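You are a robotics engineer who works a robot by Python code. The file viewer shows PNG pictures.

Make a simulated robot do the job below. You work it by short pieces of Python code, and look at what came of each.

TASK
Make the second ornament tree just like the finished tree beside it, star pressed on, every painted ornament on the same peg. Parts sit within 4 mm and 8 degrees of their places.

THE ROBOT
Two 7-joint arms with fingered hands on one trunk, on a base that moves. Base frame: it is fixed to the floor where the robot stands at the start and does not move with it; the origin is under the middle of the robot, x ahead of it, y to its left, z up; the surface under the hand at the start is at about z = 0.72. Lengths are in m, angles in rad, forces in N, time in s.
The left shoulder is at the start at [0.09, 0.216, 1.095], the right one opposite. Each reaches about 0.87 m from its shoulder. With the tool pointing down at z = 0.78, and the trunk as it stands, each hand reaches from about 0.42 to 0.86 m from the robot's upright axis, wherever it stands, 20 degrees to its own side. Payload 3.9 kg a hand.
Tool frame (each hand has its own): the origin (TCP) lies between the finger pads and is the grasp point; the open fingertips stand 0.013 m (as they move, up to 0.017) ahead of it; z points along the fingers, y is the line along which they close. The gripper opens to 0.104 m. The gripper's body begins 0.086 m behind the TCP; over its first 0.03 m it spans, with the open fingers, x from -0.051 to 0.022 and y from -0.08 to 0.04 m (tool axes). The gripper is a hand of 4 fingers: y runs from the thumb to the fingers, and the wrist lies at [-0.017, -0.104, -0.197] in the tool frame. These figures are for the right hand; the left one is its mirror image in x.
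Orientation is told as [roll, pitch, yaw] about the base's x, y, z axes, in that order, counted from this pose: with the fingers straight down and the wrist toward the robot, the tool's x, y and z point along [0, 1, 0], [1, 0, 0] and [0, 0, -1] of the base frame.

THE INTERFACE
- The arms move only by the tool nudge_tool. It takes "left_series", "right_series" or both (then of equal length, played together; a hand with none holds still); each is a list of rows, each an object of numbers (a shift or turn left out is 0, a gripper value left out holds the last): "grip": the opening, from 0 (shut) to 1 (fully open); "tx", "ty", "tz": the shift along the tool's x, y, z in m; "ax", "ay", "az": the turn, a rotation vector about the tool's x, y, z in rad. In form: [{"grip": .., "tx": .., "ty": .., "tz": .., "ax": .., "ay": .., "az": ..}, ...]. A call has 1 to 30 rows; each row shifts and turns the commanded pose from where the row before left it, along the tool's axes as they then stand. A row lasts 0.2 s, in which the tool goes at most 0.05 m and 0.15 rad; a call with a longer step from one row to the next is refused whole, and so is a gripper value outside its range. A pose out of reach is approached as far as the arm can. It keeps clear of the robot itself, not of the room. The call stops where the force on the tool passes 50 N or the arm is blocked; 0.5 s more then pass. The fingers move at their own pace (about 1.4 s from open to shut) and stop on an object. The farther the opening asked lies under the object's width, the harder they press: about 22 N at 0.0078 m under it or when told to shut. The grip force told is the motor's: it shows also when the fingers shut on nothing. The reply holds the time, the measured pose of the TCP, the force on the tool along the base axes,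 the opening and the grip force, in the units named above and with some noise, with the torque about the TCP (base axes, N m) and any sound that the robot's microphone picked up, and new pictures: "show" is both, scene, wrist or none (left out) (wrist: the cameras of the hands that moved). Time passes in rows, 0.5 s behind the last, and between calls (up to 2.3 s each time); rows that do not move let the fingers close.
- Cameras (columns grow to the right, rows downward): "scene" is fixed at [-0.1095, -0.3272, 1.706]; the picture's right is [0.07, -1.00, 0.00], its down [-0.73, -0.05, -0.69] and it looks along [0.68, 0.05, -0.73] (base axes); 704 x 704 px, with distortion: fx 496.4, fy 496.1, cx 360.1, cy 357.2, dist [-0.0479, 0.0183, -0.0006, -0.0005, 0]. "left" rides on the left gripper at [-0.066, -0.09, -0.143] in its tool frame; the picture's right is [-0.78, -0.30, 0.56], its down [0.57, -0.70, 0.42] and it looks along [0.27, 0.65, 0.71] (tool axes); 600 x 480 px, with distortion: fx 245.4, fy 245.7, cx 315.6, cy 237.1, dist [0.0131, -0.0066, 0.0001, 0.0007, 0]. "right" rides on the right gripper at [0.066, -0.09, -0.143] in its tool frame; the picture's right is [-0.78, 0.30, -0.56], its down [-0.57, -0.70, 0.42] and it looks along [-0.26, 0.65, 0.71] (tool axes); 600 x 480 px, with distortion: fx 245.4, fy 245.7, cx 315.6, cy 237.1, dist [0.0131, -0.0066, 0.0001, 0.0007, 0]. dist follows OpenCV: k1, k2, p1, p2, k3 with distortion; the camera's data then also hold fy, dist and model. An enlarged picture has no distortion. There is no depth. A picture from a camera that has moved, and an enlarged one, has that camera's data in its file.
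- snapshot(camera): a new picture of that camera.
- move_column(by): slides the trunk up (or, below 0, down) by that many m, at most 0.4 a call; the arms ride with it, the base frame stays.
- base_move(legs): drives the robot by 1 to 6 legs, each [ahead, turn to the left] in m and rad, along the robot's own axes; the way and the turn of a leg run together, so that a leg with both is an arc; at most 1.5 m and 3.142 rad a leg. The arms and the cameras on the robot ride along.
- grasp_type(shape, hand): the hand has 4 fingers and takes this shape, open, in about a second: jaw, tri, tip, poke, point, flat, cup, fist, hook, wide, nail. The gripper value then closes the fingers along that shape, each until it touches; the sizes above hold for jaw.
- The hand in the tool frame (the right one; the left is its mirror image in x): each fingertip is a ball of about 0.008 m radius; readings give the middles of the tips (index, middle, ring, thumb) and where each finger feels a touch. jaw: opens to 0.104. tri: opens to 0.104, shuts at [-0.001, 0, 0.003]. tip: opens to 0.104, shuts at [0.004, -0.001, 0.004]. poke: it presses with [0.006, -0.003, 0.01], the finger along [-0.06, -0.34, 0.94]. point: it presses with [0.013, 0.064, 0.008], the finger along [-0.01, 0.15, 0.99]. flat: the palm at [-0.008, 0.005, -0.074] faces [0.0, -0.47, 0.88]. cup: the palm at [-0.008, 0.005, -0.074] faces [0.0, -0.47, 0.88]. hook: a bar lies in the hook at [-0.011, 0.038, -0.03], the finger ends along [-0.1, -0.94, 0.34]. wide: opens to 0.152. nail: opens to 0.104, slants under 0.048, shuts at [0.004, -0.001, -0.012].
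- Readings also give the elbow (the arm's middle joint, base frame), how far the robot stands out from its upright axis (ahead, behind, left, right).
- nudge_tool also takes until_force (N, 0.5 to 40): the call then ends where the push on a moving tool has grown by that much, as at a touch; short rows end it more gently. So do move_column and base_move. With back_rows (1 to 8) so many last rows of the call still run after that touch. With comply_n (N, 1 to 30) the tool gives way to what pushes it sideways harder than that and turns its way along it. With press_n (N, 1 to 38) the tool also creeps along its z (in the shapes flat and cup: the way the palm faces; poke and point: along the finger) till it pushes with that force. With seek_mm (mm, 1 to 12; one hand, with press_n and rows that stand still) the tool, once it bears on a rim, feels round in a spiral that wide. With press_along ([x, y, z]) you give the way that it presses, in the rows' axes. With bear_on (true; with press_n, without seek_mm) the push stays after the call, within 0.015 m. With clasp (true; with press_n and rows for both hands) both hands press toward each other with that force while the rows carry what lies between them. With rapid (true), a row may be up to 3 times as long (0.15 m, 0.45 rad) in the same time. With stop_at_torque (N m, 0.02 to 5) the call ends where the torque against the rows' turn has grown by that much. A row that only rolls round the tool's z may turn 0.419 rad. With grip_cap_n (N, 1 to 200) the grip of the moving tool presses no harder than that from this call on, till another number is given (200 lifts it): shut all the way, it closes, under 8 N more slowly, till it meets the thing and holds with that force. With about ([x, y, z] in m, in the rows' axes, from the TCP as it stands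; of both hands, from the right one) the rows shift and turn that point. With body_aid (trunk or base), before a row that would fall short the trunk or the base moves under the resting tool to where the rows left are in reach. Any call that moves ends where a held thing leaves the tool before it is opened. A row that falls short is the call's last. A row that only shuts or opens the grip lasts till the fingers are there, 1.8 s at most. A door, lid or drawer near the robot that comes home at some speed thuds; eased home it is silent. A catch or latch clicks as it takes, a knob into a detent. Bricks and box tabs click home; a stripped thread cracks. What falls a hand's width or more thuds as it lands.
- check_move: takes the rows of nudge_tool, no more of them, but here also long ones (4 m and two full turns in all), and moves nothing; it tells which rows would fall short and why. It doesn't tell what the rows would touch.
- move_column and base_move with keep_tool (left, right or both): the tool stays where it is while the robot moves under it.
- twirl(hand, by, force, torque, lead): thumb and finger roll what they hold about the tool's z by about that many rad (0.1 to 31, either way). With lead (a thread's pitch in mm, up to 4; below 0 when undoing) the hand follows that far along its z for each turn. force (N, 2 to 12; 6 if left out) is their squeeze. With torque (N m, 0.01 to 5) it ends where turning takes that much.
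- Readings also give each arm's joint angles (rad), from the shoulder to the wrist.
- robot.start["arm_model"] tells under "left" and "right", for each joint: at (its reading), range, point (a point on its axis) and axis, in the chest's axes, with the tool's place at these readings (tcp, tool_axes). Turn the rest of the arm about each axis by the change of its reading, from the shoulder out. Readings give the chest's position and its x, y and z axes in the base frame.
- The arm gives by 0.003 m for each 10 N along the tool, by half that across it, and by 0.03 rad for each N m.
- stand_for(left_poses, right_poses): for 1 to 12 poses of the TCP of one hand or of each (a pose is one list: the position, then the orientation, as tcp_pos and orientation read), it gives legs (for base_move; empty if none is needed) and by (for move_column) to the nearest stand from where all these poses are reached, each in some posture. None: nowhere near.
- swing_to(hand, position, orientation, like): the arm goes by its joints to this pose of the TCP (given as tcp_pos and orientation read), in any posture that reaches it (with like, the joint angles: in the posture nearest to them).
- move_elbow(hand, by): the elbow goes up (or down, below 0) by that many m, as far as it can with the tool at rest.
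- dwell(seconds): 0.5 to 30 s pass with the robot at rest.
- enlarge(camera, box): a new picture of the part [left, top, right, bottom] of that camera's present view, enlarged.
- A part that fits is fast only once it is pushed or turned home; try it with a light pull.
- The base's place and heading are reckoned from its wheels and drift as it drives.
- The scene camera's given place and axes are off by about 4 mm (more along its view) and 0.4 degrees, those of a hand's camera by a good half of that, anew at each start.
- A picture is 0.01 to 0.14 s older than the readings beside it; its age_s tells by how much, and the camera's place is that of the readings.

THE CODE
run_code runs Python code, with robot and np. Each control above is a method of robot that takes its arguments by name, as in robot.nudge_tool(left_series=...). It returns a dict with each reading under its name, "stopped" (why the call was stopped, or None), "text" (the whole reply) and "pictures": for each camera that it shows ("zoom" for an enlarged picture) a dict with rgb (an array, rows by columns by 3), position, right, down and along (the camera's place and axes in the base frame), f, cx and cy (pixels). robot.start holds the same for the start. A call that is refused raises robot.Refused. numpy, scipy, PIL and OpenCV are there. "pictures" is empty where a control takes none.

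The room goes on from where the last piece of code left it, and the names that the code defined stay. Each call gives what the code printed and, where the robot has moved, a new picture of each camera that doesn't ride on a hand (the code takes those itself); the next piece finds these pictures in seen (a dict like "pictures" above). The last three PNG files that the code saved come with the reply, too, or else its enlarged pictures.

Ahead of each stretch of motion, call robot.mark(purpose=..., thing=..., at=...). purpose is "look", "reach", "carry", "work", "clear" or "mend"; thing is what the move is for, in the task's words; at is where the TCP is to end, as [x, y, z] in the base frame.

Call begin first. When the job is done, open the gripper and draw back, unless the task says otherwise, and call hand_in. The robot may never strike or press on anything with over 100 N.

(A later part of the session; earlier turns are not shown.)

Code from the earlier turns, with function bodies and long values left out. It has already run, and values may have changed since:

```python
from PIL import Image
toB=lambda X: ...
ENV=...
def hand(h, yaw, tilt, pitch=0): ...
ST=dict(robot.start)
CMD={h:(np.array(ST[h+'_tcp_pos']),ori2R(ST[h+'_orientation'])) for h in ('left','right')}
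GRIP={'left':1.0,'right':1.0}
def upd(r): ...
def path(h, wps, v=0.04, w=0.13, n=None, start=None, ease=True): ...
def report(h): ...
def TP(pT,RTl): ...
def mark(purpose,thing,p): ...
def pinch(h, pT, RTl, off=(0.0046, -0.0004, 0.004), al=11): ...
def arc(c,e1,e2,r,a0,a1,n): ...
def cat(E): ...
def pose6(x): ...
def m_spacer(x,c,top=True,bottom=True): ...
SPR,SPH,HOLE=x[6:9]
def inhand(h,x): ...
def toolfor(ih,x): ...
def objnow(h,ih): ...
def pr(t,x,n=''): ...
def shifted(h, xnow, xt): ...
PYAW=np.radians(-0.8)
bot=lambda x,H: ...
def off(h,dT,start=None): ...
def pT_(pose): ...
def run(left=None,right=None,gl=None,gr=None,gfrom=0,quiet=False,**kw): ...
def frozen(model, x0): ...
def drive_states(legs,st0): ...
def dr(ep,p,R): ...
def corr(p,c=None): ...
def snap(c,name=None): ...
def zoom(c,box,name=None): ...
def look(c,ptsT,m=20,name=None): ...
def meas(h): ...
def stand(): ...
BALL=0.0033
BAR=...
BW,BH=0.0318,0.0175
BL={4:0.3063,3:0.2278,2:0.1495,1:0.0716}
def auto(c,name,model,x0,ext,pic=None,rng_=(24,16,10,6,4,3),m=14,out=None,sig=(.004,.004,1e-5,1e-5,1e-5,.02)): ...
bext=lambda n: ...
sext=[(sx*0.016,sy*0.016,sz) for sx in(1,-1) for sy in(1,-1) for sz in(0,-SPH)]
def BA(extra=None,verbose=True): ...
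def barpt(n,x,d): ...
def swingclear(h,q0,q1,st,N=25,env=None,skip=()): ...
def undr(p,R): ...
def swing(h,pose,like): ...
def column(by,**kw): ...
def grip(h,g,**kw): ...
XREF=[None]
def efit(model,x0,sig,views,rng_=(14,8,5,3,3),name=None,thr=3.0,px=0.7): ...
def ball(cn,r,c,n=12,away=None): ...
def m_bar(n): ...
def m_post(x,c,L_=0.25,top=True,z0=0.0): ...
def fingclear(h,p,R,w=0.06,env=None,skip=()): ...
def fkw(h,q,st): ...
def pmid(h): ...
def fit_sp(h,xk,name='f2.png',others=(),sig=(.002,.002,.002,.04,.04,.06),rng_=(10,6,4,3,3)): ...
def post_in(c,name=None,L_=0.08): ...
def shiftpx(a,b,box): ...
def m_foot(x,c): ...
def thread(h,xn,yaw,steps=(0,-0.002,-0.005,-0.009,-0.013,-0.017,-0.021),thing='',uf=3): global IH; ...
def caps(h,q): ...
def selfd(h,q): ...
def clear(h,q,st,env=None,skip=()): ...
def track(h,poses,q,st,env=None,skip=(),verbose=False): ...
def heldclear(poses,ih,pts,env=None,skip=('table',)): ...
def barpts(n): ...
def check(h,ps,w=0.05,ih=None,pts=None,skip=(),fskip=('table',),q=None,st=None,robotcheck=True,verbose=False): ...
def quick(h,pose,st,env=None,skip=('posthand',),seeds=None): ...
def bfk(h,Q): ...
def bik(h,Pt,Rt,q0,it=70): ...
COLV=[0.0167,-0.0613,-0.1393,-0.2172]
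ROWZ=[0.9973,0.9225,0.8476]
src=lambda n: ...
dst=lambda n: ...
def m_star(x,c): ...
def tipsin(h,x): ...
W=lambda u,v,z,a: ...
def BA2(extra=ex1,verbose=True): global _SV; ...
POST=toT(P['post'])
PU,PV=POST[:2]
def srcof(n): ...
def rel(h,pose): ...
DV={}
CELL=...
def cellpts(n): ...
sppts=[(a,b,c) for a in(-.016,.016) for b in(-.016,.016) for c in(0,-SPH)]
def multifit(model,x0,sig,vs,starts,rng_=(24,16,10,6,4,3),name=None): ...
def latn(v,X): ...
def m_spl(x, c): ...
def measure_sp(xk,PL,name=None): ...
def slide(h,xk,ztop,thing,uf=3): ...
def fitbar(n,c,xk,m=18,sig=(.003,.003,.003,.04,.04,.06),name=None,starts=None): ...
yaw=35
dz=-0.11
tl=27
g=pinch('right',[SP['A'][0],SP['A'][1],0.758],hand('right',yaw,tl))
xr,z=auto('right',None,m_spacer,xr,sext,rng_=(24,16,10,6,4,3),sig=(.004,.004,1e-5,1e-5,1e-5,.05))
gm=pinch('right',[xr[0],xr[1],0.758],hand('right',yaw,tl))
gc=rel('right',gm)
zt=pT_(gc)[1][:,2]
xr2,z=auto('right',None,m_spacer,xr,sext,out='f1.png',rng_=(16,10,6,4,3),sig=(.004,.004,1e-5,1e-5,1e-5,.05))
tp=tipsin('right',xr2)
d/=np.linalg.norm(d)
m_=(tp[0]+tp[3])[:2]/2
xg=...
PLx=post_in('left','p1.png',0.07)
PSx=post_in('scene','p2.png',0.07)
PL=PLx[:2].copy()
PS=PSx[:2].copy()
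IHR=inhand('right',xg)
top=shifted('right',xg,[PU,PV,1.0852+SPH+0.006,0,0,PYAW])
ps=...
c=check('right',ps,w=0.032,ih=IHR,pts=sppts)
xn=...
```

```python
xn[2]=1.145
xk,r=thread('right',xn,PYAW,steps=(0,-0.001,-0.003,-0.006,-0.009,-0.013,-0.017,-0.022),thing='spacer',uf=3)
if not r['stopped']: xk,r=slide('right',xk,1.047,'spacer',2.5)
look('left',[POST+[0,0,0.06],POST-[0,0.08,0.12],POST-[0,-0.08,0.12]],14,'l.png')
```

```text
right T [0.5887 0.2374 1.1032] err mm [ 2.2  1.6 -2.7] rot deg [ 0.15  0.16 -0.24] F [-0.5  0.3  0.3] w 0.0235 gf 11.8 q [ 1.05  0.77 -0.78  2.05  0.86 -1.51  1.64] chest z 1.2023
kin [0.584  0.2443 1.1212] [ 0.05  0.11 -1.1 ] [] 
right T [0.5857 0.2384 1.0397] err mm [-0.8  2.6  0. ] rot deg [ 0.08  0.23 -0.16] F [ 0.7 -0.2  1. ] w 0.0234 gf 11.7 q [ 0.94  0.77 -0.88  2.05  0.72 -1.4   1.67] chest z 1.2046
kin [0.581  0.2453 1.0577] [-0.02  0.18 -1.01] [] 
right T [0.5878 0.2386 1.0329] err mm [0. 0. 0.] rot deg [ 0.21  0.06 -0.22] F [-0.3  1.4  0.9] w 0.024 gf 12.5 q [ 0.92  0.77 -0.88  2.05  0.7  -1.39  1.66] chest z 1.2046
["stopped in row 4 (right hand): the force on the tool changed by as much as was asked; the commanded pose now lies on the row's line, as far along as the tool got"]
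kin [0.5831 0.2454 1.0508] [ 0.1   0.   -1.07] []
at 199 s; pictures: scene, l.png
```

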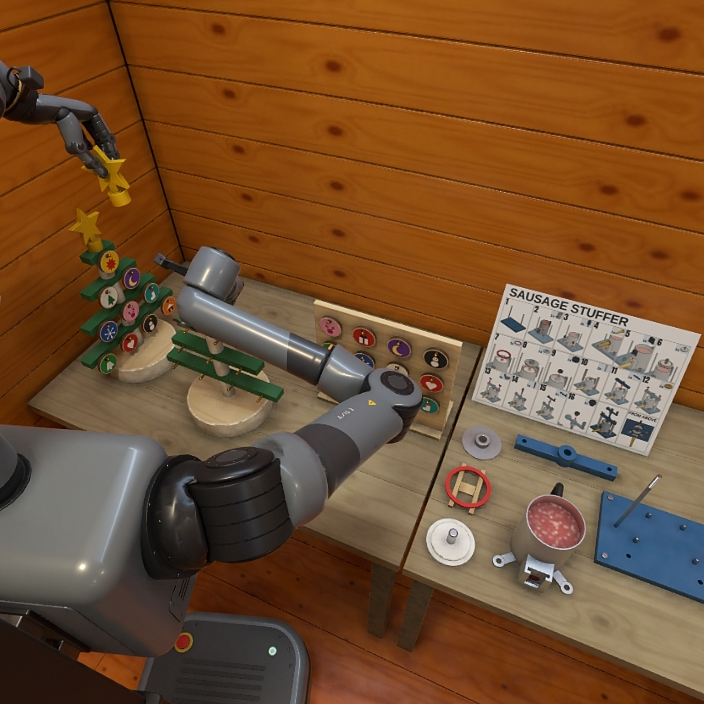

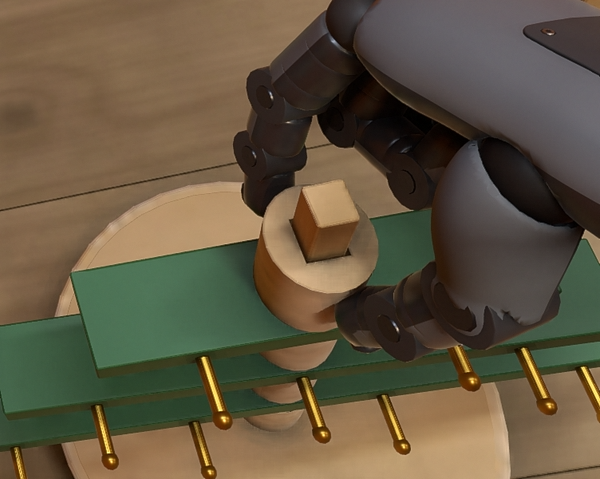

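```python
mark('clear','spacer',CMD['right'][0]+toB(np.array([0.01,-0.04,0.03])))
grip('right',0.52)
ENV['sp4']=([PU-0.016,PV-0.016,0.99],[PU+0.016,PV+0.016,1.048]); ENV.pop('b1',None)
st=stand()
x1=np.array(BAR[1],float); y1=np.degrees(x1[5])-270
g=TP([x1[0],x1[1],0.7355],hand('right',y1,0)); hov=off('right',[0,0,0.05],g)
w=[off('right',[0.008,-0.04,0.03]),TP([0.565,0.09,1.03],hand('right',0,15)),TP([0.525,-0.02,0.89],hand('right',-30,3)),hov]
ps=path('right',w); c=check('right',ps,w=0.055,fskip=('table','sp4','post'),verbose=3)
c2=check('right',path('right',[g],start=hov),w=0.1,q=c[2],robotcheck=False)
ih=(g[1].T@(pose6(x1)[0]-g[0]),g[1].T@pose6(x1)[1])
top=toolfor(ih,[PU,PV,1.0852+BH+0.006,0,0,PYAW]); seat=toolfor(ih,[PU,PV,1.0647,0,0,PYAW])
for dz in (0,0.06):
  st2=tuple(np.array(st)+[0,0,0,dz])
  ps2=path('right',[off('right',[0,0,0.05+dz],g),TP([0.535,-0.01,0.92+dz/2],hand('right',-15,0)),TP([0.565,0.08,1.08],hand('right',25,0)),TP([0.58,0.19,1.135],hand('right',70,0)),off('right',[0,-0.004,0.012],top),top],start=off('right',[0,0,dz],g))
  c3=check('right',ps2,w=0.072,ih=ih,pts=barpts(1),q=c2[2],st=st2,robotcheck=False,verbose=3)
  c4=check('right',path('right',[seat],start=top,v=0.02),w=0.072,q=c3[2],st=st2,robotcheck=False)
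```

```text
right T [0.5881 0.2388 1.0326] err mm [ 0.2  0.2 -0.2] rot deg [ 0.18  0.08 -0.22] F [-0.4 -0.5 -0.9] w 0.0548 gf 0.2 q [ 0.93  0.77 -0.89  2.04  0.7  -1.39  1.66] chest z 1.2046
 tips [[0.0093, 0.0341, 0.0052], [-0.0107, -0.0044, -0.0456], [-0.0293, -0.0073, -0.0543], [-0.0008, -0.0357, 0.0021]] touch [[0.0085, 0.0126, 0.005], None, None, [0.0001, -0.0184, 0.0026]] None
    0 [0.592 0.227 1.046]  [ 0.93  0.81 -0.85  2.07  0.74 -1.4   1.65] (0.036, 'palm', 'post')
    3 [0.578 0.126 1.046]  [ 0.78  1.06 -0.75  2.33  0.75 -1.49  1.66] (0.117, 'palm', 'board')
    6 [0.547 0.039 0.989]  [ 0.44  1.03 -0.66  2.48  0.46 -1.75  1.7 ] (0.109, 'palm', 'discs')
    9 [ 0.526 -0.018  0.898]  [ 0.49  1.19 -1.03  2.45  0.38 -1.79  2.12] (0.108, 'cam', 'bar2')
    12 [ 0.518 -0.035  0.798]  [ 0.61  1.1  -1.37  2.23  0.39 -1.75  2.43] (0.06, 'cam', 'bar3')
right 14 rows arm (0.036, 'palm', 'post', 0) margin 0.03 ik True end [ 0.61  1.07 -1.38  2.19  0.38 -1.74  2.45] | fingers (0.039, 'ring', 'bar2', 0) | held (9,) | every row is in reach
right 3 rows arm (0.043, 'cam', 'bar4', 2) margin 0.29 ik True end [ 0.58  1.   -1.44  2.04  0.32 -1.66  2.47] | fingers (0.093, 'idx0', 'discs', 0) | held (9,) | every (unchecked)
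    0 [ 0.518 -0.035  0.755]  [ 0.59  1.03 -1.42  2.1   0.34 -1.69  2.46] (0.052, 'cam', 'bar3')
    3 [ 0.526 -0.024  0.868]  [ 0.7   1.26 -1.32  2.41  0.43 -1.68  2.19] (0.097, 'cam', 'bar2')
    6 [0.543 0.009 0.971]  [ 0.41  1.1  -0.69  2.48  0.46 -1.75  1.52] (0.103, 'palm', 'discs')
    9 [0.561 0.062 1.062]  [ 0.65  1.03 -0.54  2.42  0.78 -1.72  1.16] (0.145, 'palm', 'discs')
    12 [0.571 0.115 1.106]  [ 0.83  0.95 -0.51  2.27  1.   -1.61  0.81] (0.131, 'palm', 'post')
    15 [0.578 0.169 1.132]  [ 0.99  0.84 -0.53  2.07  1.2  -1.53  0.43] (0.115, 'palm', 'post')
    18 [0.582 0.227 1.126]  [ 1.11  0.69 -0.59  1.81  1.36 -1.48  0.03] (0.094, 'palm', 'post')
right 21 rows arm (0.052, 'cam', 'bar3', 0) margin 0.03 ik True end [ 1.11  0.64 -0.62  1.74  1.38 -1.45 -0.09] | fingers (0.03, 'th', 'post', 20) | held (0.011, 'post', 20) | every (unchecked)
right 4 rows arm (0.029, 'palm', 'post', 3) margin 0.57 ik True end [ 1.03  0.64 -0.66  1.76  1.33 -1.39 -0.12] | fingers (0.019, 'th', 'sp4', 3) | held (9,) | every (unchecked)
    0 [ 0.518 -0.035  0.815]  [ 0.59  1.03 -1.42  2.1   0.34 -1.69  2.46] (0.065, 'cam', 'bar3')
    3 [ 0.526 -0.024  0.911]  [ 0.69  1.24 -1.35  2.37  0.39 -1.66  2.21] (0.113, 'cam', 'bar2')
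    6 [0.543 0.009 0.991]  [ 0.69  1.33 -1.11  2.47  0.5  -1.52  1.78] (0.112, 'palm', 'discs')
    9 [0.561 0.062 1.064]  [ 0.72  1.24 -0.83  2.43  0.73 -1.45  1.32] (0.146, 'palm', 'discs')
    12 [0.571 0.115 1.106]  [ 0.88  1.17 -0.79  2.31  0.97 -1.32  0.92] (0.131, 'palm', 'post')
    15 [0.578 0.169 1.132]  [ 1.02  1.04 -0.79  2.12  1.22 -1.24  0.5 ] (0.115, 'palm', 'post')
    18 [0.582 0.227 1.126]  [ 1.13  0.84 -0.83  1.86  1.43 -1.21  0.04] (0.094, 'palm', 'post')
right 21 rows arm (0.065, 'cam', 'bar3', 0) margin 0.04 ik True end [ 1.14  0.78 -0.86  1.78  1.46 -1.2  -0.1 ] | fingers (0.03, 'th', 'post', 20) | held (0.011, 'post', 20) | every (unchecked)
right 4 rows arm (0.029, 'palm', 'post', 3) margin 0.73 ik True end [ 1.07  0.77 -0.91  1.77  1.4  -1.13 -0.12] | fingers (0.019, 'th', 'sp4', 3) | held (9,) | every (unchecked)
at 201 s; pictures: scene
```

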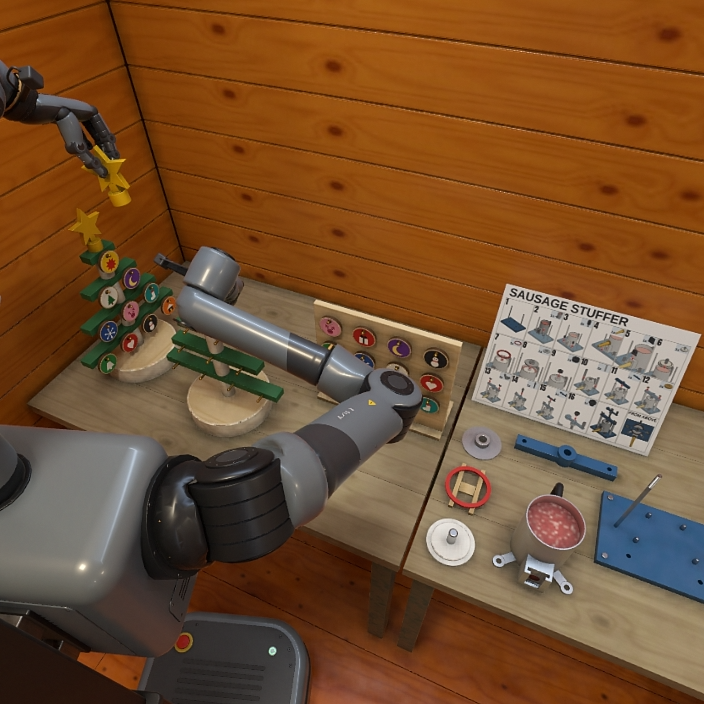

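```python
w=[off('right',[0.008,-0.04,0.025]),TP([0.585,0.08,1.02],hand('right',5,14)),TP([0.55,-0.025,0.88],hand('right',-18,3)),hov]
ps=path('right',w); c=check('right',ps,w=0.055,fskip=('table','sp4','post'),verbose=3)
if c[0]>0.015 and c[1]:
    mark('reach','1-peg bar',g[0])
    run(right=ps)
    upd(robot.grasp_type(shape='tri',hand='right')); GRIP['right']=1.0; report('right')
    z=corr(look('right',[x1[:3]+[a,b,c_] for a in(-0.04,0.04) for b in(-0.04,0.04) for c_ in(0,-0.02)],5))
    xr,k=multifit(m_bar(1),x1,(.004,.004,.002,1e-5,1e-5,.04),[z],[[0]*6],name='f1.png'); pr('bar1',xr,k)
    xs4,z=auto('scene',None,m_spacer,[PU,PV,1.047,0,0,PYAW],sext,out='f2.png',rng_=(16,10,6,4,3),sig=(.001,.001,.004,.01,.01,.01)); pr('sp4',xs4)
```

```text
0 [0.592 0.225 1.046]  [ 0.92  0.81 -0.85  2.08  0.74 -1.4   1.64] (0.038, 'palm', 'post')
    3 [0.59  0.115 1.037]  [ 0.75  1.1  -0.74  2.31  0.77 -1.42  1.56] (0.101, 'palm', 'board')
    6 [0.573 0.024 0.97 ]  [ 0.51  1.29 -0.77  2.44  0.58 -1.45  1.69] (0.075, 'palm', 'discs')
    9 [ 0.548 -0.026  0.872]  [ 0.38  1.2  -0.97  2.36  0.29 -1.6   1.92] (0.092, 'palm', 'discs')
    12 [ 0.521 -0.035  0.795]  [ 0.44  1.04 -1.2   2.19  0.28 -1.77  2.29] (0.058, 'cam', 'bar3')
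right 14 rows arm (0.038, 'palm', 'post', 0) margin 0.08 ik True end [ 0.55  1.06 -1.32  2.18  0.35 -1.76  2.41] | fingers (0.039, 'ring', 'bar2', 0) | held (9,) | every row is in reach
right T [ 0.5189 -0.0363  0.7837] err mm [ 1.  -1.  -1.8] rot deg [-0.33 -0.2   0.05] F [-0.   0.3  0.8] w 0.0546 gf 0.1 q [ 0.33  0.94 -1.09  2.13  0.19 -1.82  2.22] chest z 1.2063
right T [ 0.5192 -0.0363  0.784 ] err mm [ 1.4 -1.  -1.5] rot deg [-0.34 -0.18  0.14] F [ 0.4  0.6 -0.4] w 0.0909 gf 0.1 q [ 0.33  0.94 -1.09  2.13  0.19 -1.82  2.22] chest z 1.2062
bar1 [ 0.5207 -0.0353  0.7389] [  0.    -0.   227.88] [] (92, 115)
scene None shift mm [-1.  -0.4  3.1] yaw -0.8 (112, 119)
sp4 [0.5817 0.2438 1.0501] [ 0.83 -0.77 -0.78] []
at 205 s; pictures: scene, f1.png, f2.png
```

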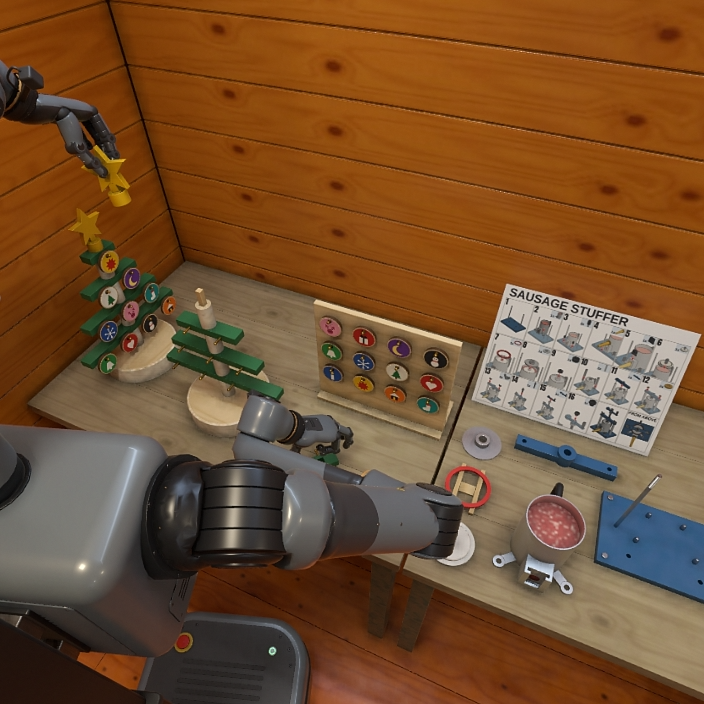

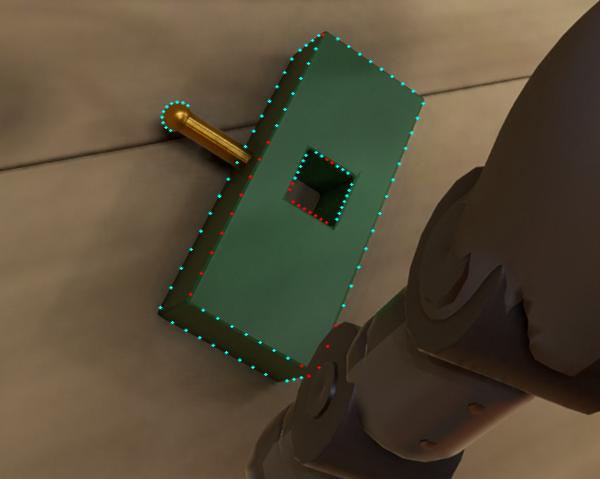

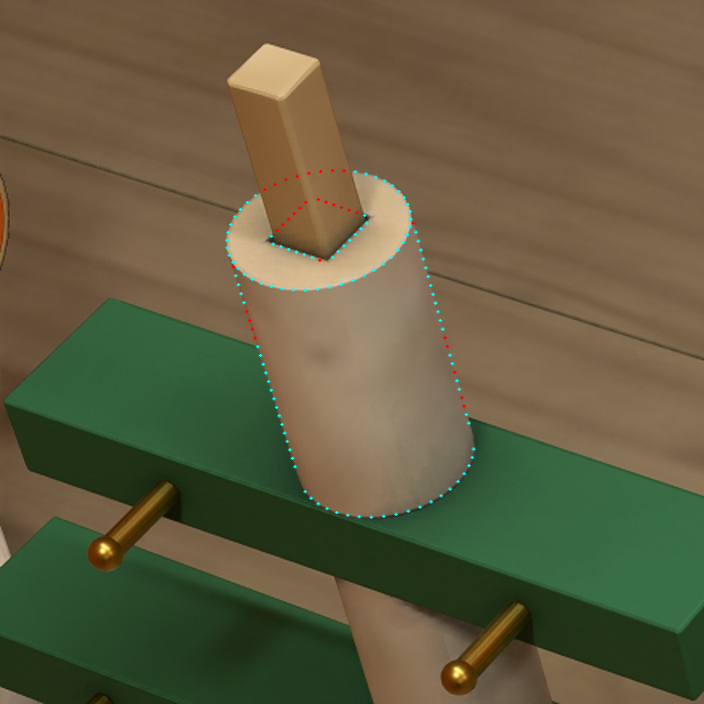

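```python
outs=[]
for n,zt_ in ((4,0.8452),(3,0.9185),(2,0.9918)):
    x0=np.array([PU,PV,zt_,0,0,PYAW]); 
    z=corr(look('scene',[barpt(n,x0,s*BL[n]/2)+[a,0,b] for s in(1,-1) for a in(-0.036,0.016) for b in(0,-0.02)],4))
    x_,k=multifit(m_bar(n),x0,(.0005,.0005,.004,.04,.04,.05),[z],[[0,0,0,a,0,0] for a in(-0.02,0,0.02)],name='b%d.png'%n,rng_=(12,8,5,3)); pr('bar%d'%n,x_,k)
look('scene',[[PU,PV,1.06],[PU,PV,0.78],[PU,PV+0.06,0.9],[PU,PV-0.06,0.9]],4,'s.png')
```

```text
bar4 [0.5835 0.2461 0.8447] [-0.06 -0.7  -1.14] [] (195, 209)
bar3 [0.5837 0.246  0.9179] [ 0.08 -0.75 -1.63] [] (164, 175)
bar2 [0.5819 0.2446 0.9942] [-0.05 -0.78 -0.55] [] (108, 124)
at 205 s; pictures: b3.png, b2.png, s.png
```

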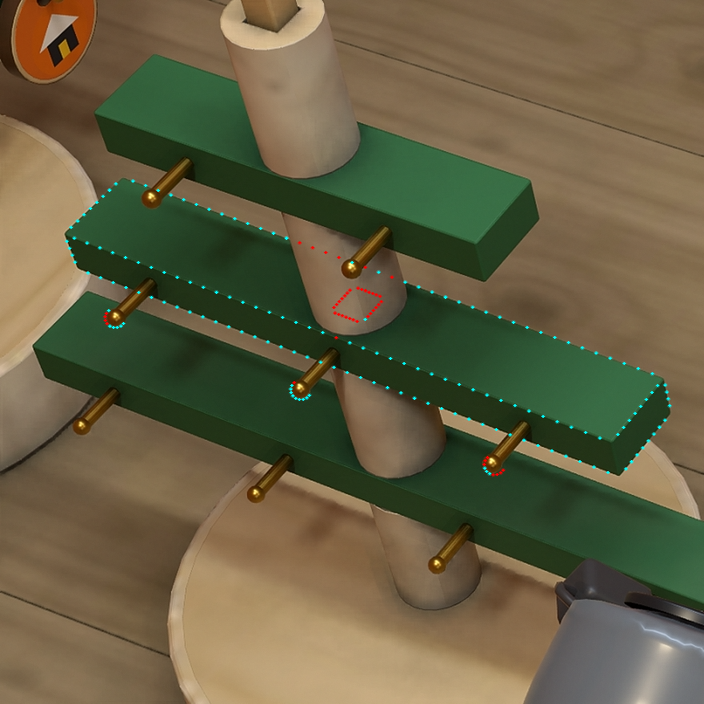

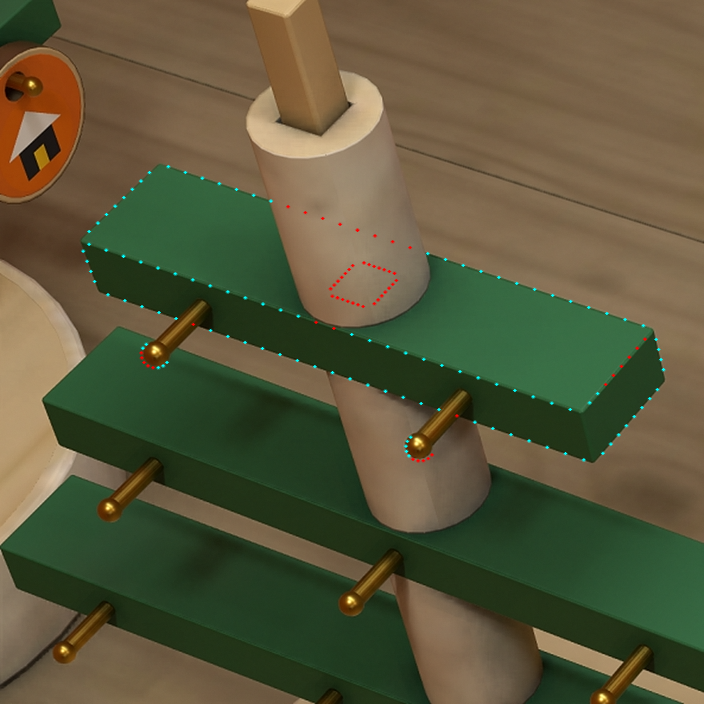

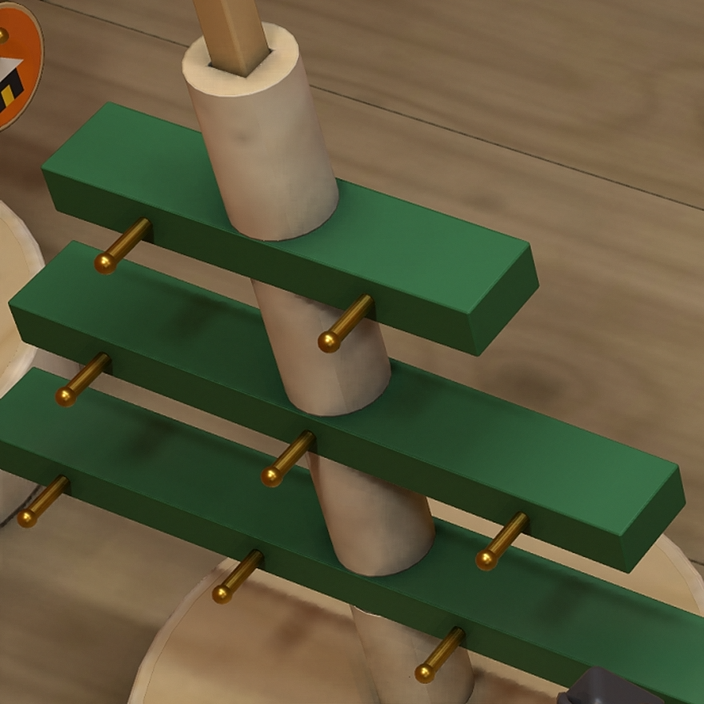

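```python
print(ST['right_fingertips'])
yh=np.degrees(xr[5])-270
gm=TP([xr[0],xr[1],xr[2]-0.004],hand('right',yh,0)); gc=rel('right',gm); print(pT_(gc)[0])
ps=path('right',[(gc[0]+[0,0,0.02],gc[1]),gc],v=0.014); ps+= [ps[-1]]
mark('reach','1-peg bar',gc[0])
r=run(right=ps,gr=0.92)
z=corr(look('right',[xr[:3]+[a,b,c_] for a in(-0.04,0.04) for b in(-0.04,0.04) for c_ in(0,-0.02)],5))
xr2,k=multifit(m_bar(1),xr,(.004,.004,.002,1e-5,1e-5,.04),[z],[[0]*6],name='f1.png'); pr('bar1',xr2,k); print(tipsin('right',xr2))
```

```text
[[0.0118, 0.0591, 0.0028], [-0.0116, 0.0519, 0.0049], [-0.0293, -0.0073, -0.0543], [0.0001, -0.0606, 0.0011]]
[ 0.5192 -0.034   0.7364]
right T [ 0.5203 -0.0353  0.7352] err mm [ 1.1 -1.2 -1.2] rot deg [-0.25 -0.09  0.37] F [0.  0.5 0.9] w 0.093 gf 0.1 q [ 0.3   0.88 -1.14  1.99  0.13 -1.71  2.24] chest z 1.2063
bar1 [ 0.5204 -0.0356  0.7394] [  0.    -0.   227.93] [] (71, 92)
[[-0.0135  0.0546 -0.0086]
 [ 0.0111  0.0557 -0.0082]
 [ 0.0292 -0.0074  0.0501]
 [-0.0004 -0.0566 -0.0058]]
at 207 s; pictures: scene, f1.png
```

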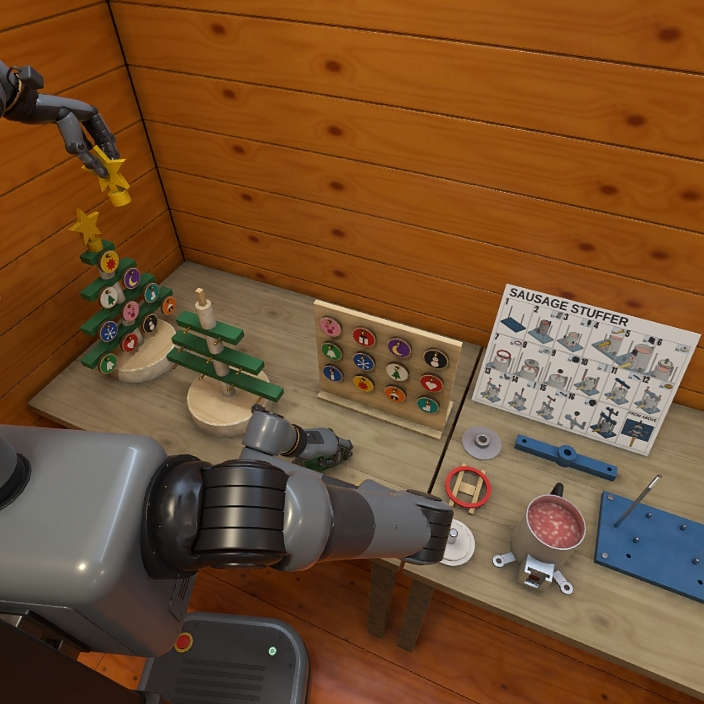

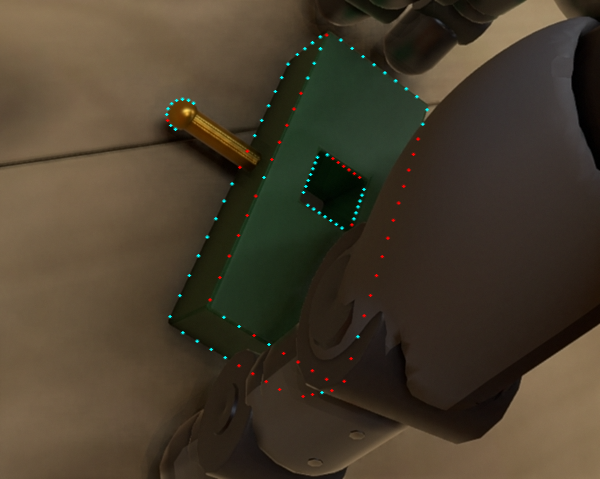

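```python
grip('right',0.0,grip_cap_n=16)
def fit1(c,x0,m=5,sig=(.003,.003,.003,.04,.04,.06),name=None,starts=None):
    z=corr(look(c,[np.array(x0[:3])+[a,b,c_] for a in(-0.04,0.04) for b in(-0.04,0.04) for c_ in(0,-0.02)],m))
    x,k=multifit(m_bar(1),x0,sig,[z],starts or [[0,0,0,0,0,b] for b in(-0.04,0,0.04)],rng_=(20,14,8,5,3),name=name); pr('fit '+c,x,k); return x,z
xg,z=fit1('right',xr2,name='f1.png',sig=(.003,.003,.001,.02,.02,.06)); IHR=inhand('right',xg); tp=tipsin('right',xg); print(tp)
top=shifted('right',xg,[PU,PV,1.0852+BH+0.007,0,0,PYAW])
ps=path('right',[off('right',[0.003,0,0.05]),TP([0.555,-0.02,0.89],hand('right',-12,0)),TP([0.585,0.08,1.06],hand('right',25,0)),TP([0.585,0.19,1.135],hand('right',70,0)),off('right',[0,-0.004,0.012],top),top])
c=check('right',ps,w=0.072,ih=IHR,pts=barpts(1))
```

```text
right T [ 0.5204 -0.0353  0.7356] err mm [ 1.2 -1.3 -0.9] rot deg [-0.22 -0.12  0.38] F [-0.  -1.1 -0.3] w 0.0679 gf 16.1 q [ 0.3   0.88 -1.14  1.99  0.13 -1.71  2.24] chest z 1.2062
 tips [[0.0115, 0.0427, 0.0038], [-0.0109, 0.0431, 0.0049], [-0.0307, -0.0073, -0.0586], [-0.0001, -0.0404, 0.0037]] touch [[0.0114, 0.038, 0.0041], [-0.0111, 0.0385, 0.0042], None, [-0.0001, -0.034, 0.0031]] None
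fit right [ 0.5206 -0.0364  0.7393] [  0.52  -1.1  228.61] [] (67, 88)
[[-0.0117  0.0418 -0.0082]
 [ 0.0107  0.042  -0.0089]
 [ 0.0289 -0.0079  0.0555]
 [-0.0008 -0.0414 -0.007 ]]
right 21 rows arm (0.05, 'cam', 'bar3', 0) margin 0.07 ik True end [ 1.26  0.81 -0.84  1.77  1.54 -1.26 -0.05] | fingers (0.03, 'idx', 'post', 20) | held (0.013, 'post', 20) | every row is in reach
at 209 s; pictures: scene, f1.png
```

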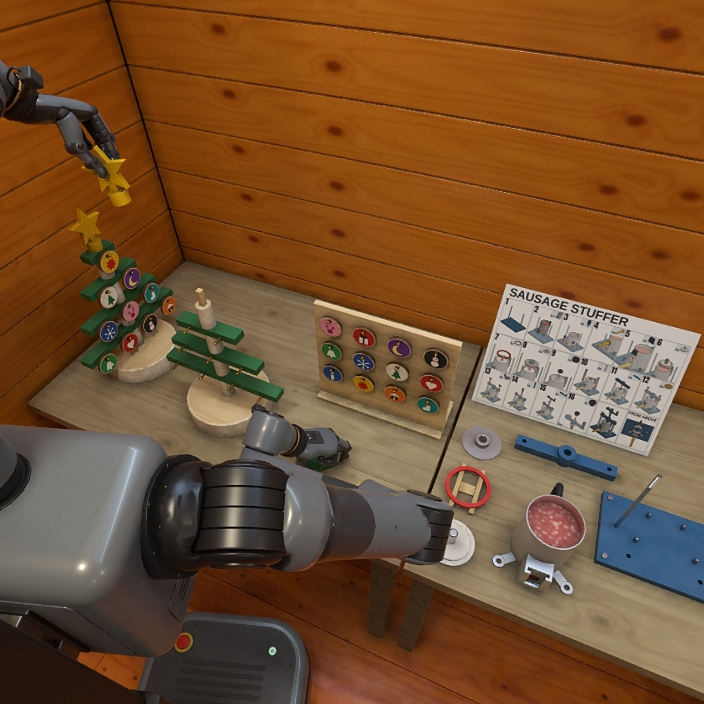

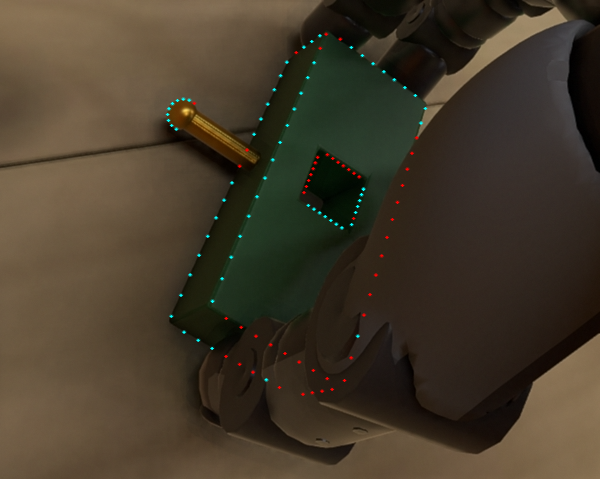

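```python
mark('carry','1-peg bar',top[0]); r=run(right=ps+[ps[-1]])
xk=objnow('right',IHR); pr('kin',xk)
xr_,zr=fit1('right',xk,name='f1.png'); print(tipsin('right',xr_))
zl=corr(look('left',[xk[:3]+[a,b,c_] for a in(-0.04,0.02) for b in(-0.04,0.04) for c_ in(0,-0.06)],5,'l.png'))
zs=corr(look('scene',[xk[:3]+[a,b,c_] for a in(-0.04,0.02) for b in(-0.04,0.04) for c_ in(0,-0.06)],5,'s.png'))
```

```text
right T [0.5814 0.2418 1.106 ] err mm [-2.2 -0.9 -1.7] rot deg [0.13 0.14 0.13] F [ 0.  -0.1 -0.3] w 0.0667 gf 16.0 q [ 1.2   0.76 -0.76  1.77  1.48 -1.33 -0.06] chest z 1.2029
kin [0.5821 0.2427 1.1098] [ 0.35  0.26 -1.04] [] 
fit right [0.5815 0.243  1.1091] [ 0.37 -1.06 -2.08] [] (94, 98)
[[-0.012   0.0413 -0.0073]
 [ 0.0104  0.0419 -0.0085]
 [ 0.0303 -0.0053  0.0609]
 [-0.0016 -0.042  -0.0059]]
at 213 s; pictures: scene, f1.png, l.png, s.png
```

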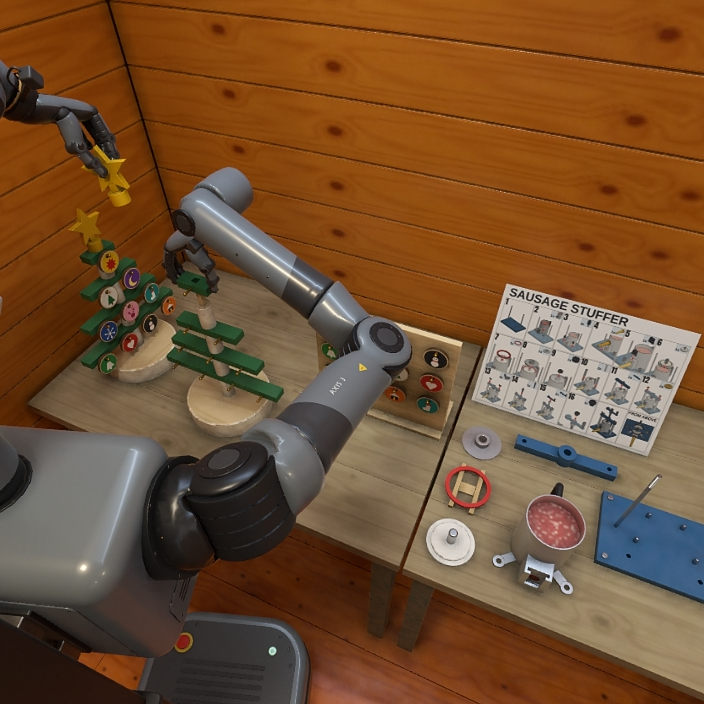

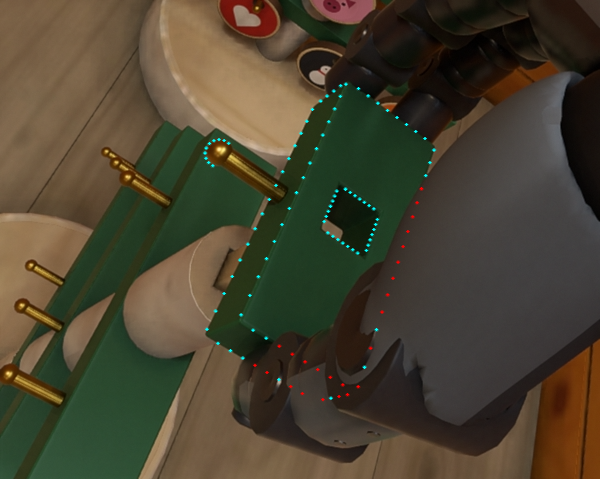

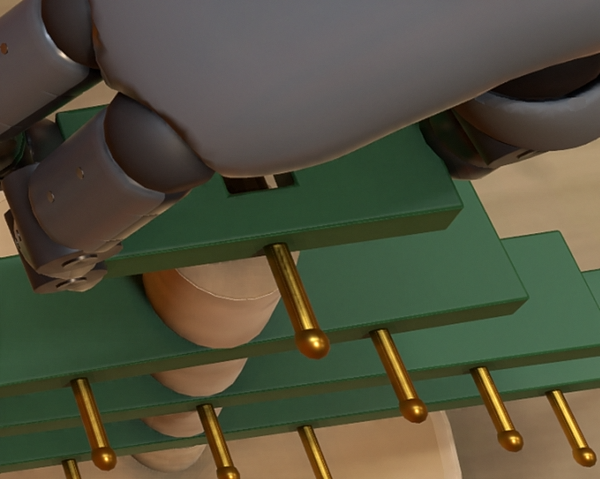

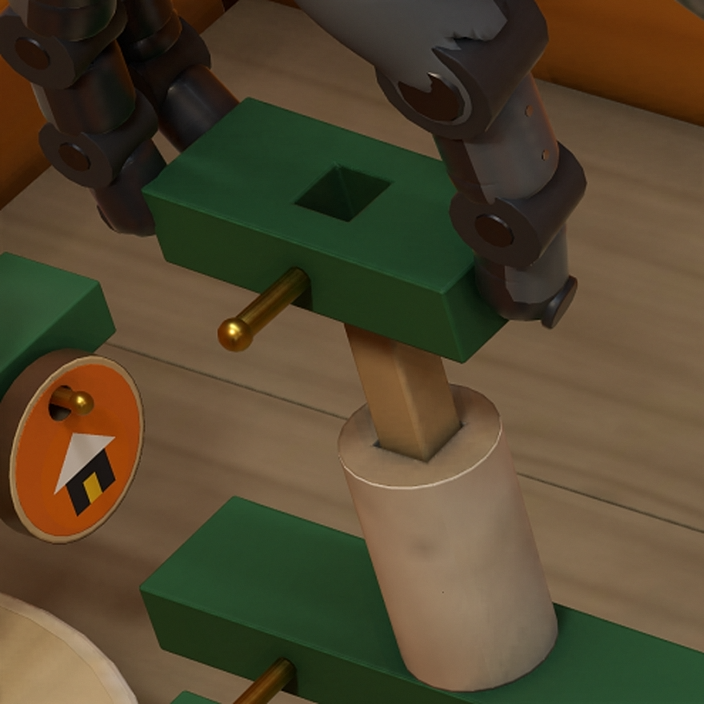

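```python
xs_,k=multifit(m_bar(1),xr_,(.003,.003,.001,.01,.01,.03),[zs],[[0]*6,[0.001,-0.001,0,0,0,0],[-0.001,0.001,0,0,0,0]],rng_=(20,14,8,5,3),name='f1.png'); pr('scene',xs_,k)
xl_,k=multifit(m_bar(1),xr_,(.003,.003,.001,.01,.01,.03),[zl],[[0]*6,[0.002,0,0,0,0,0],[0,0.002,0,0,0,0],[0.002,0.002,0,0,0,0]],rng_=(20,14,8,5,3),name='f2.png'); pr('left',xl_,k)
xp,sd,k=efit(lambda x,c:m_post(x,c,0.034,False,0.015),[*POST,0,0,PYAW],[.003,.003,1e-5,1e-5,1e-5,1e-5],[zs],rng_=(14,8,5,3),thr=1.5); pr('post scene',xp,k)
ns,nl=latn(zs,POST),latn(zl,POST); print(ns@PS,ns@xp[:2])
b=np.linalg.solve([ns,nl],[ns@(bot(xs_,BH)[:2]-xp[:2]),nl@(bot(xl_,BH)[:2]-PL)]); print('bottom off',b,'left only',bot(xl_,BH)[:2]-PL,'right only',bot(xr_,BH)[:2]-POST[:2])
```

```text
scene [0.5828 0.2465 1.1089] [-0.16 -1.66 -2.09] [] (87, 97)
left [0.5832 0.2437 1.1097] [-0.18  0.37 -2.  ] [] (53, 68)
post scene [0.5834 0.2455 1.0852] [ 0.   0.  -0.8] [] (18, 18)
-0.24717832785296615 -0.24712146530671564
bottom off [-0.0006  0.0004] left only [-0.0005  0.0003] right only [-0.001  -0.0011]
at 213 s; pictures: f1.png, f2.png
```

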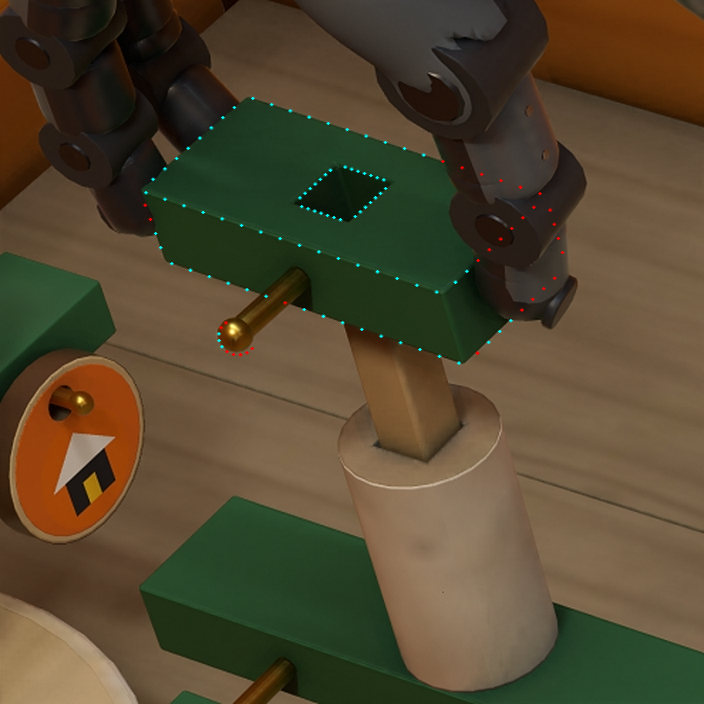

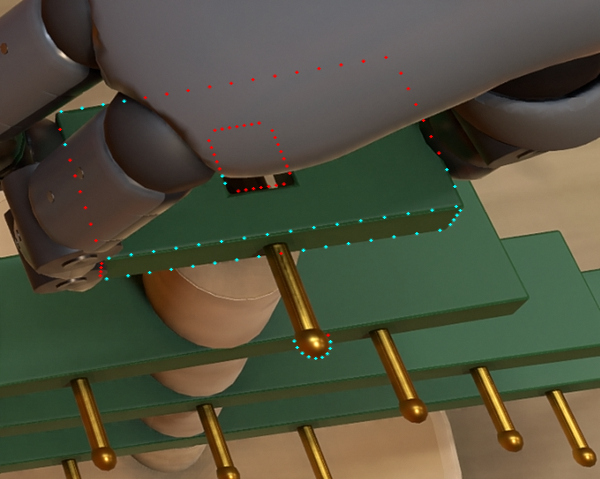

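```python
xn=np.array([PU-0.0009,PV+0.0001,1.1093,np.radians(0.0),np.radians(-0.7),np.radians(-2.05)])
xk,r=thread('right',xn,PYAW,steps=(-0.001,-0.003,-0.006,-0.009,-0.012,-0.016,-0.020,-0.025,-0.030,-0.035,-0.039,-0.042,-0.045,-0.048),thing='1-peg bar',uf=3.5)
look('scene',[xk[:3]+[a,b,c_] for a in(-0.04,0.02) for b in(-0.04,0.04) for c_ in(0.02,-0.06)],5,'s.png')
```

```text
right T [0.582  0.2421 1.0642] err mm [0. 0. 0.] rot deg [ 0.09 -0.13 -0.09] F [-0.4  1.4  0.3] w 0.0661 gf 16.7 q [ 1.13  0.74 -0.79  1.77  1.44 -1.28 -0.1 ] chest z 1.2028
["stopped in row 14 (right hand): the force on the tool changed by as much as was asked; the commanded pose now lies on the row's line, as far along as the tool got"]
kin [0.5825 0.2446 1.0675] [-0.04 -0.27 -1.03] []
at 217 s; pictures: scene, s.png
```

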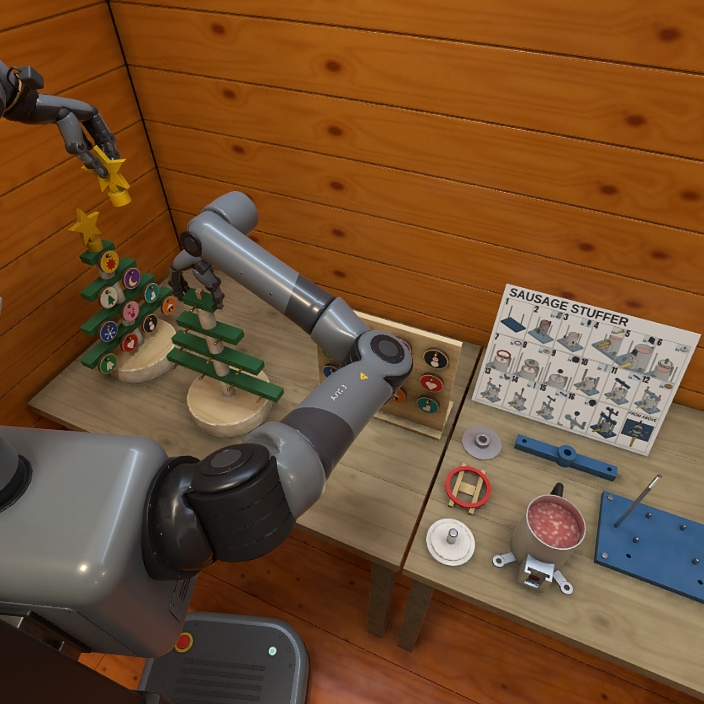

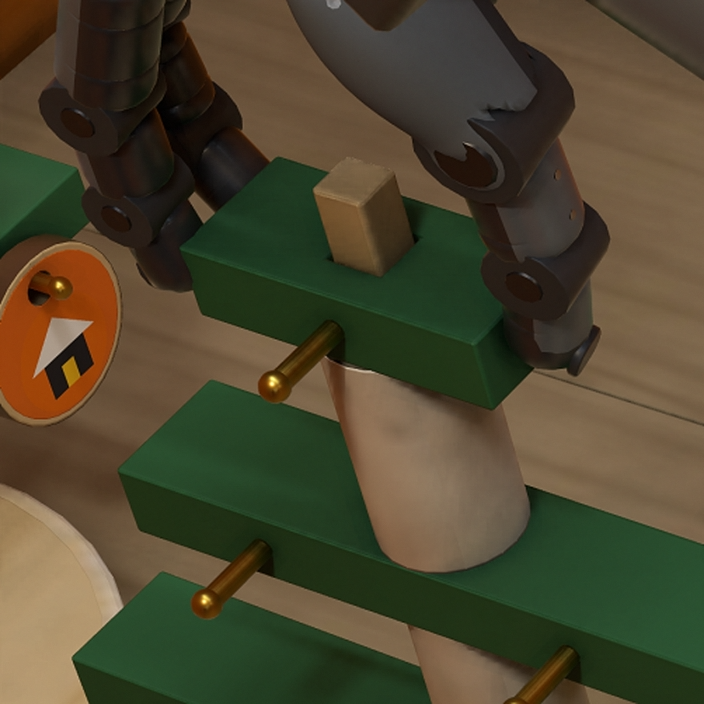

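```python
DS=dict(R=0.025,Rp=0.023,T=0.008,rh=0.005,dh=0.016)
def m_disc(x,c,hole=True):
    p,R=pose6(x); e1,e2,e3=R.T; Ro,Rp,T,rh,dh=x[6:11] if len(x)>6 else [DS[k] for k in('R','Rp','T','rh','dh')]
    pr_,Rr_=pose6(x if XREF[0] is None else XREF[0]); cl=Rr_.T@(c-pr_); E=[arc(p,e2,e3,Ro,0,2*np.pi,56),arc(p,e2,e3,Rp,0,2*np.pi,56)]
    a=np.arctan2(cl[2],cl[1]); rho=np.hypot(cl[1],cl[2]); 
    if rho>1.6*DS['R']:
        th=np.arccos(DS['R']/rho)*0.8; E.append(arc(p+T*e1,e2,e3,Ro,a-th,a+th,28))
    if hole: E.append(arc(p+dh*e3,e2,e3,rh,0,2*np.pi,24))
    return cat(E)
for n in ('bell','flake','burst','tree'):
    vs=[corr(v) for v in DV[n]]; print(n,[v['cid'] for v in vs])
ims=[np.array(Image.fromarray(DV[n][0]['rgb']).resize((500,400))) for n in ('bell','flake','burst')]
ims2=[np.array(Image.fromarray(DV[n][1]['rgb']).resize((500,400))) for n in ('bell','flake','burst')]
Image.fromarray(np.concatenate([np.concatenate(ims,1),np.concatenate(ims2,1)],0)).save('d.png')
```

```text
bell ['R', 'L', 'S']
flake ['R', 'L', 'S']
burst ['R', 'L', 'S']
tree ['R', 'L', 'S']
at 217 s; pictures: d.png
```

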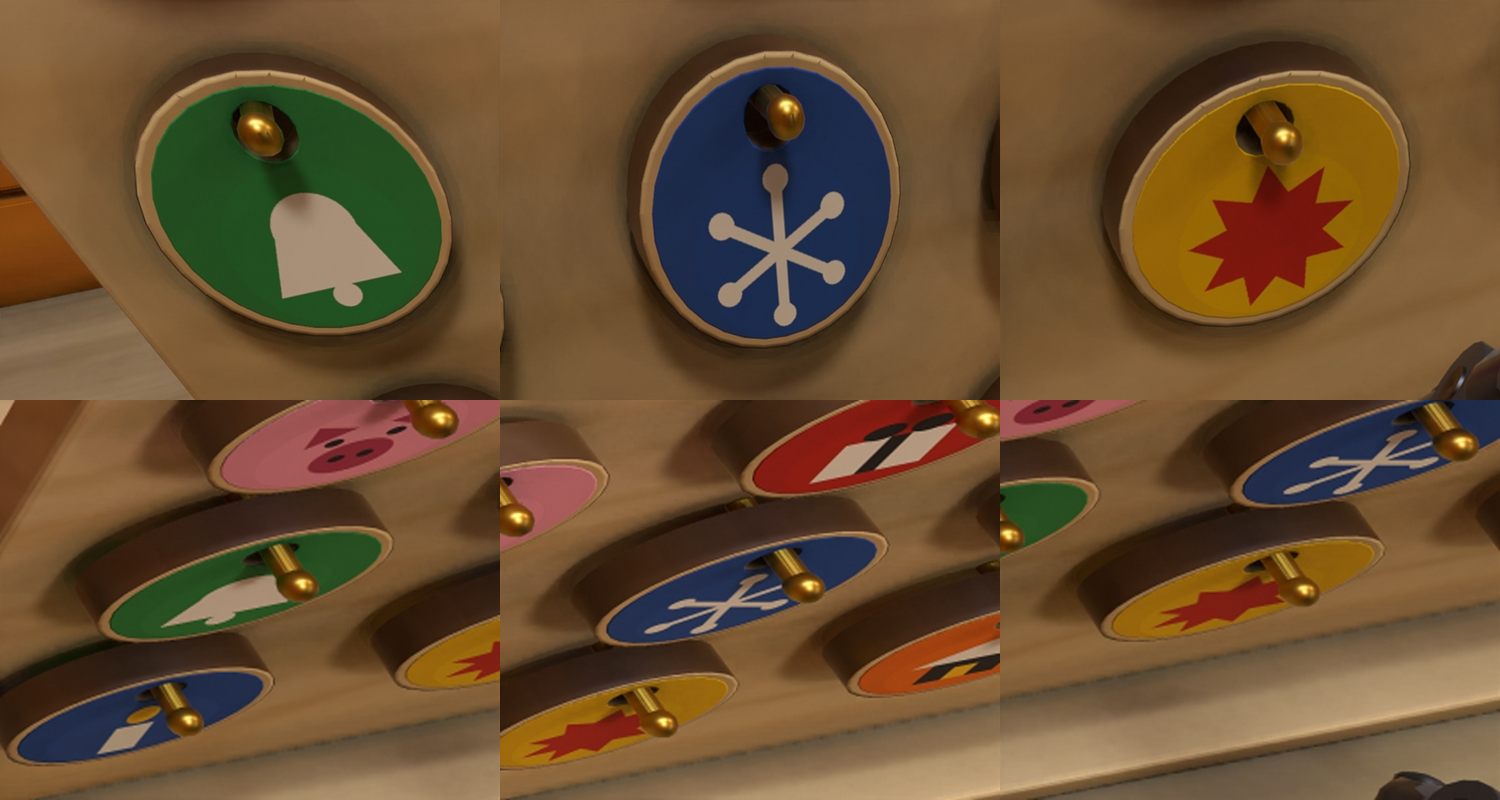

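```python
def m_ball(x,c): return ball(toB(np.array(x[:3])),x[3] if len(x)>3 else BALL,c,20)
def initdisc(v,u0,col=None):
    pass
def shiftview(v,dT):
    q=dict(v); q['position']=np.array(v['position'])+toB(np.array(dT,float)); return q
res={}
for n in ('bell','flake','burst','candle','tree','house'):
    r_,c_=CELL[n]; vs=[corr(v) for v in DV[n]]; vs=[shiftview(vs[0],[-0.0015,0.0015,0]),shiftview(vs[1],[-0.0025,0.0018,0])]
    x0=[0.692,COLV[c_],ROWZ[r_]-0.0185,0,0,PYAW,0.025,0.023,0.008,0.005,0.016]
    sig=[.004,.004,.004,.05,.03,.03,.002,.002,.002,.001,.002]
    starts=[[a,b,c]+[0]*8 for a in(-0.002,0.001) for b in(-0.001,0.002) for c in(-0.002,0.002)]
    x,k=multifit(m_disc,x0,sig,vs,starts,rng_=(20,12,8,5,3),name='d_%s.png'%n); res[n]=x
    print(n,np.round(x[:3],4),np.round(np.degrees(x[3:6]),1),np.round(x[6:]*1000,2),k)
Image.open('d_bell.png').save('f1.png'); Image.open('d_flake.png').save('f2.png'); Image.open('d_burst.png').save('f3.png')
```

```text
bell [0.6924 0.0171 0.9029] [-2.   0.3  0.3] [23.95 23.96  8.7   3.65 15.27] (249, 300)
flake [ 0.6929 -0.0613  0.9029] [ 0.2 -0.   0.2] [24.05 24.06 10.72  4.95 16.68] (268, 286)
burst [ 0.6934 -0.0614  0.8276] [ 0.5 -0.4  0.4] [26.14 26.13  7.96  4.99 16.37] (284, 312)
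candle [0.6926 0.0169 0.8278] [ 0.  -0.1  0.1] [24.01 24.01 11.04  4.9  16.63] (275, 307)
tree [ 0.6935 -0.1394  0.9033] [ 3.6 -0.1  0.4] [25.71 25.7   7.95  5.06 16.29] (230, 289)
house [ 0.694  -0.14    0.8277] [ 2.3 -0.7  0.6] [25.93 25.92  7.95  5.04 16.1 ] (229, 293)
at 217 s; pictures: f1.png, f2.png, f3.png
```

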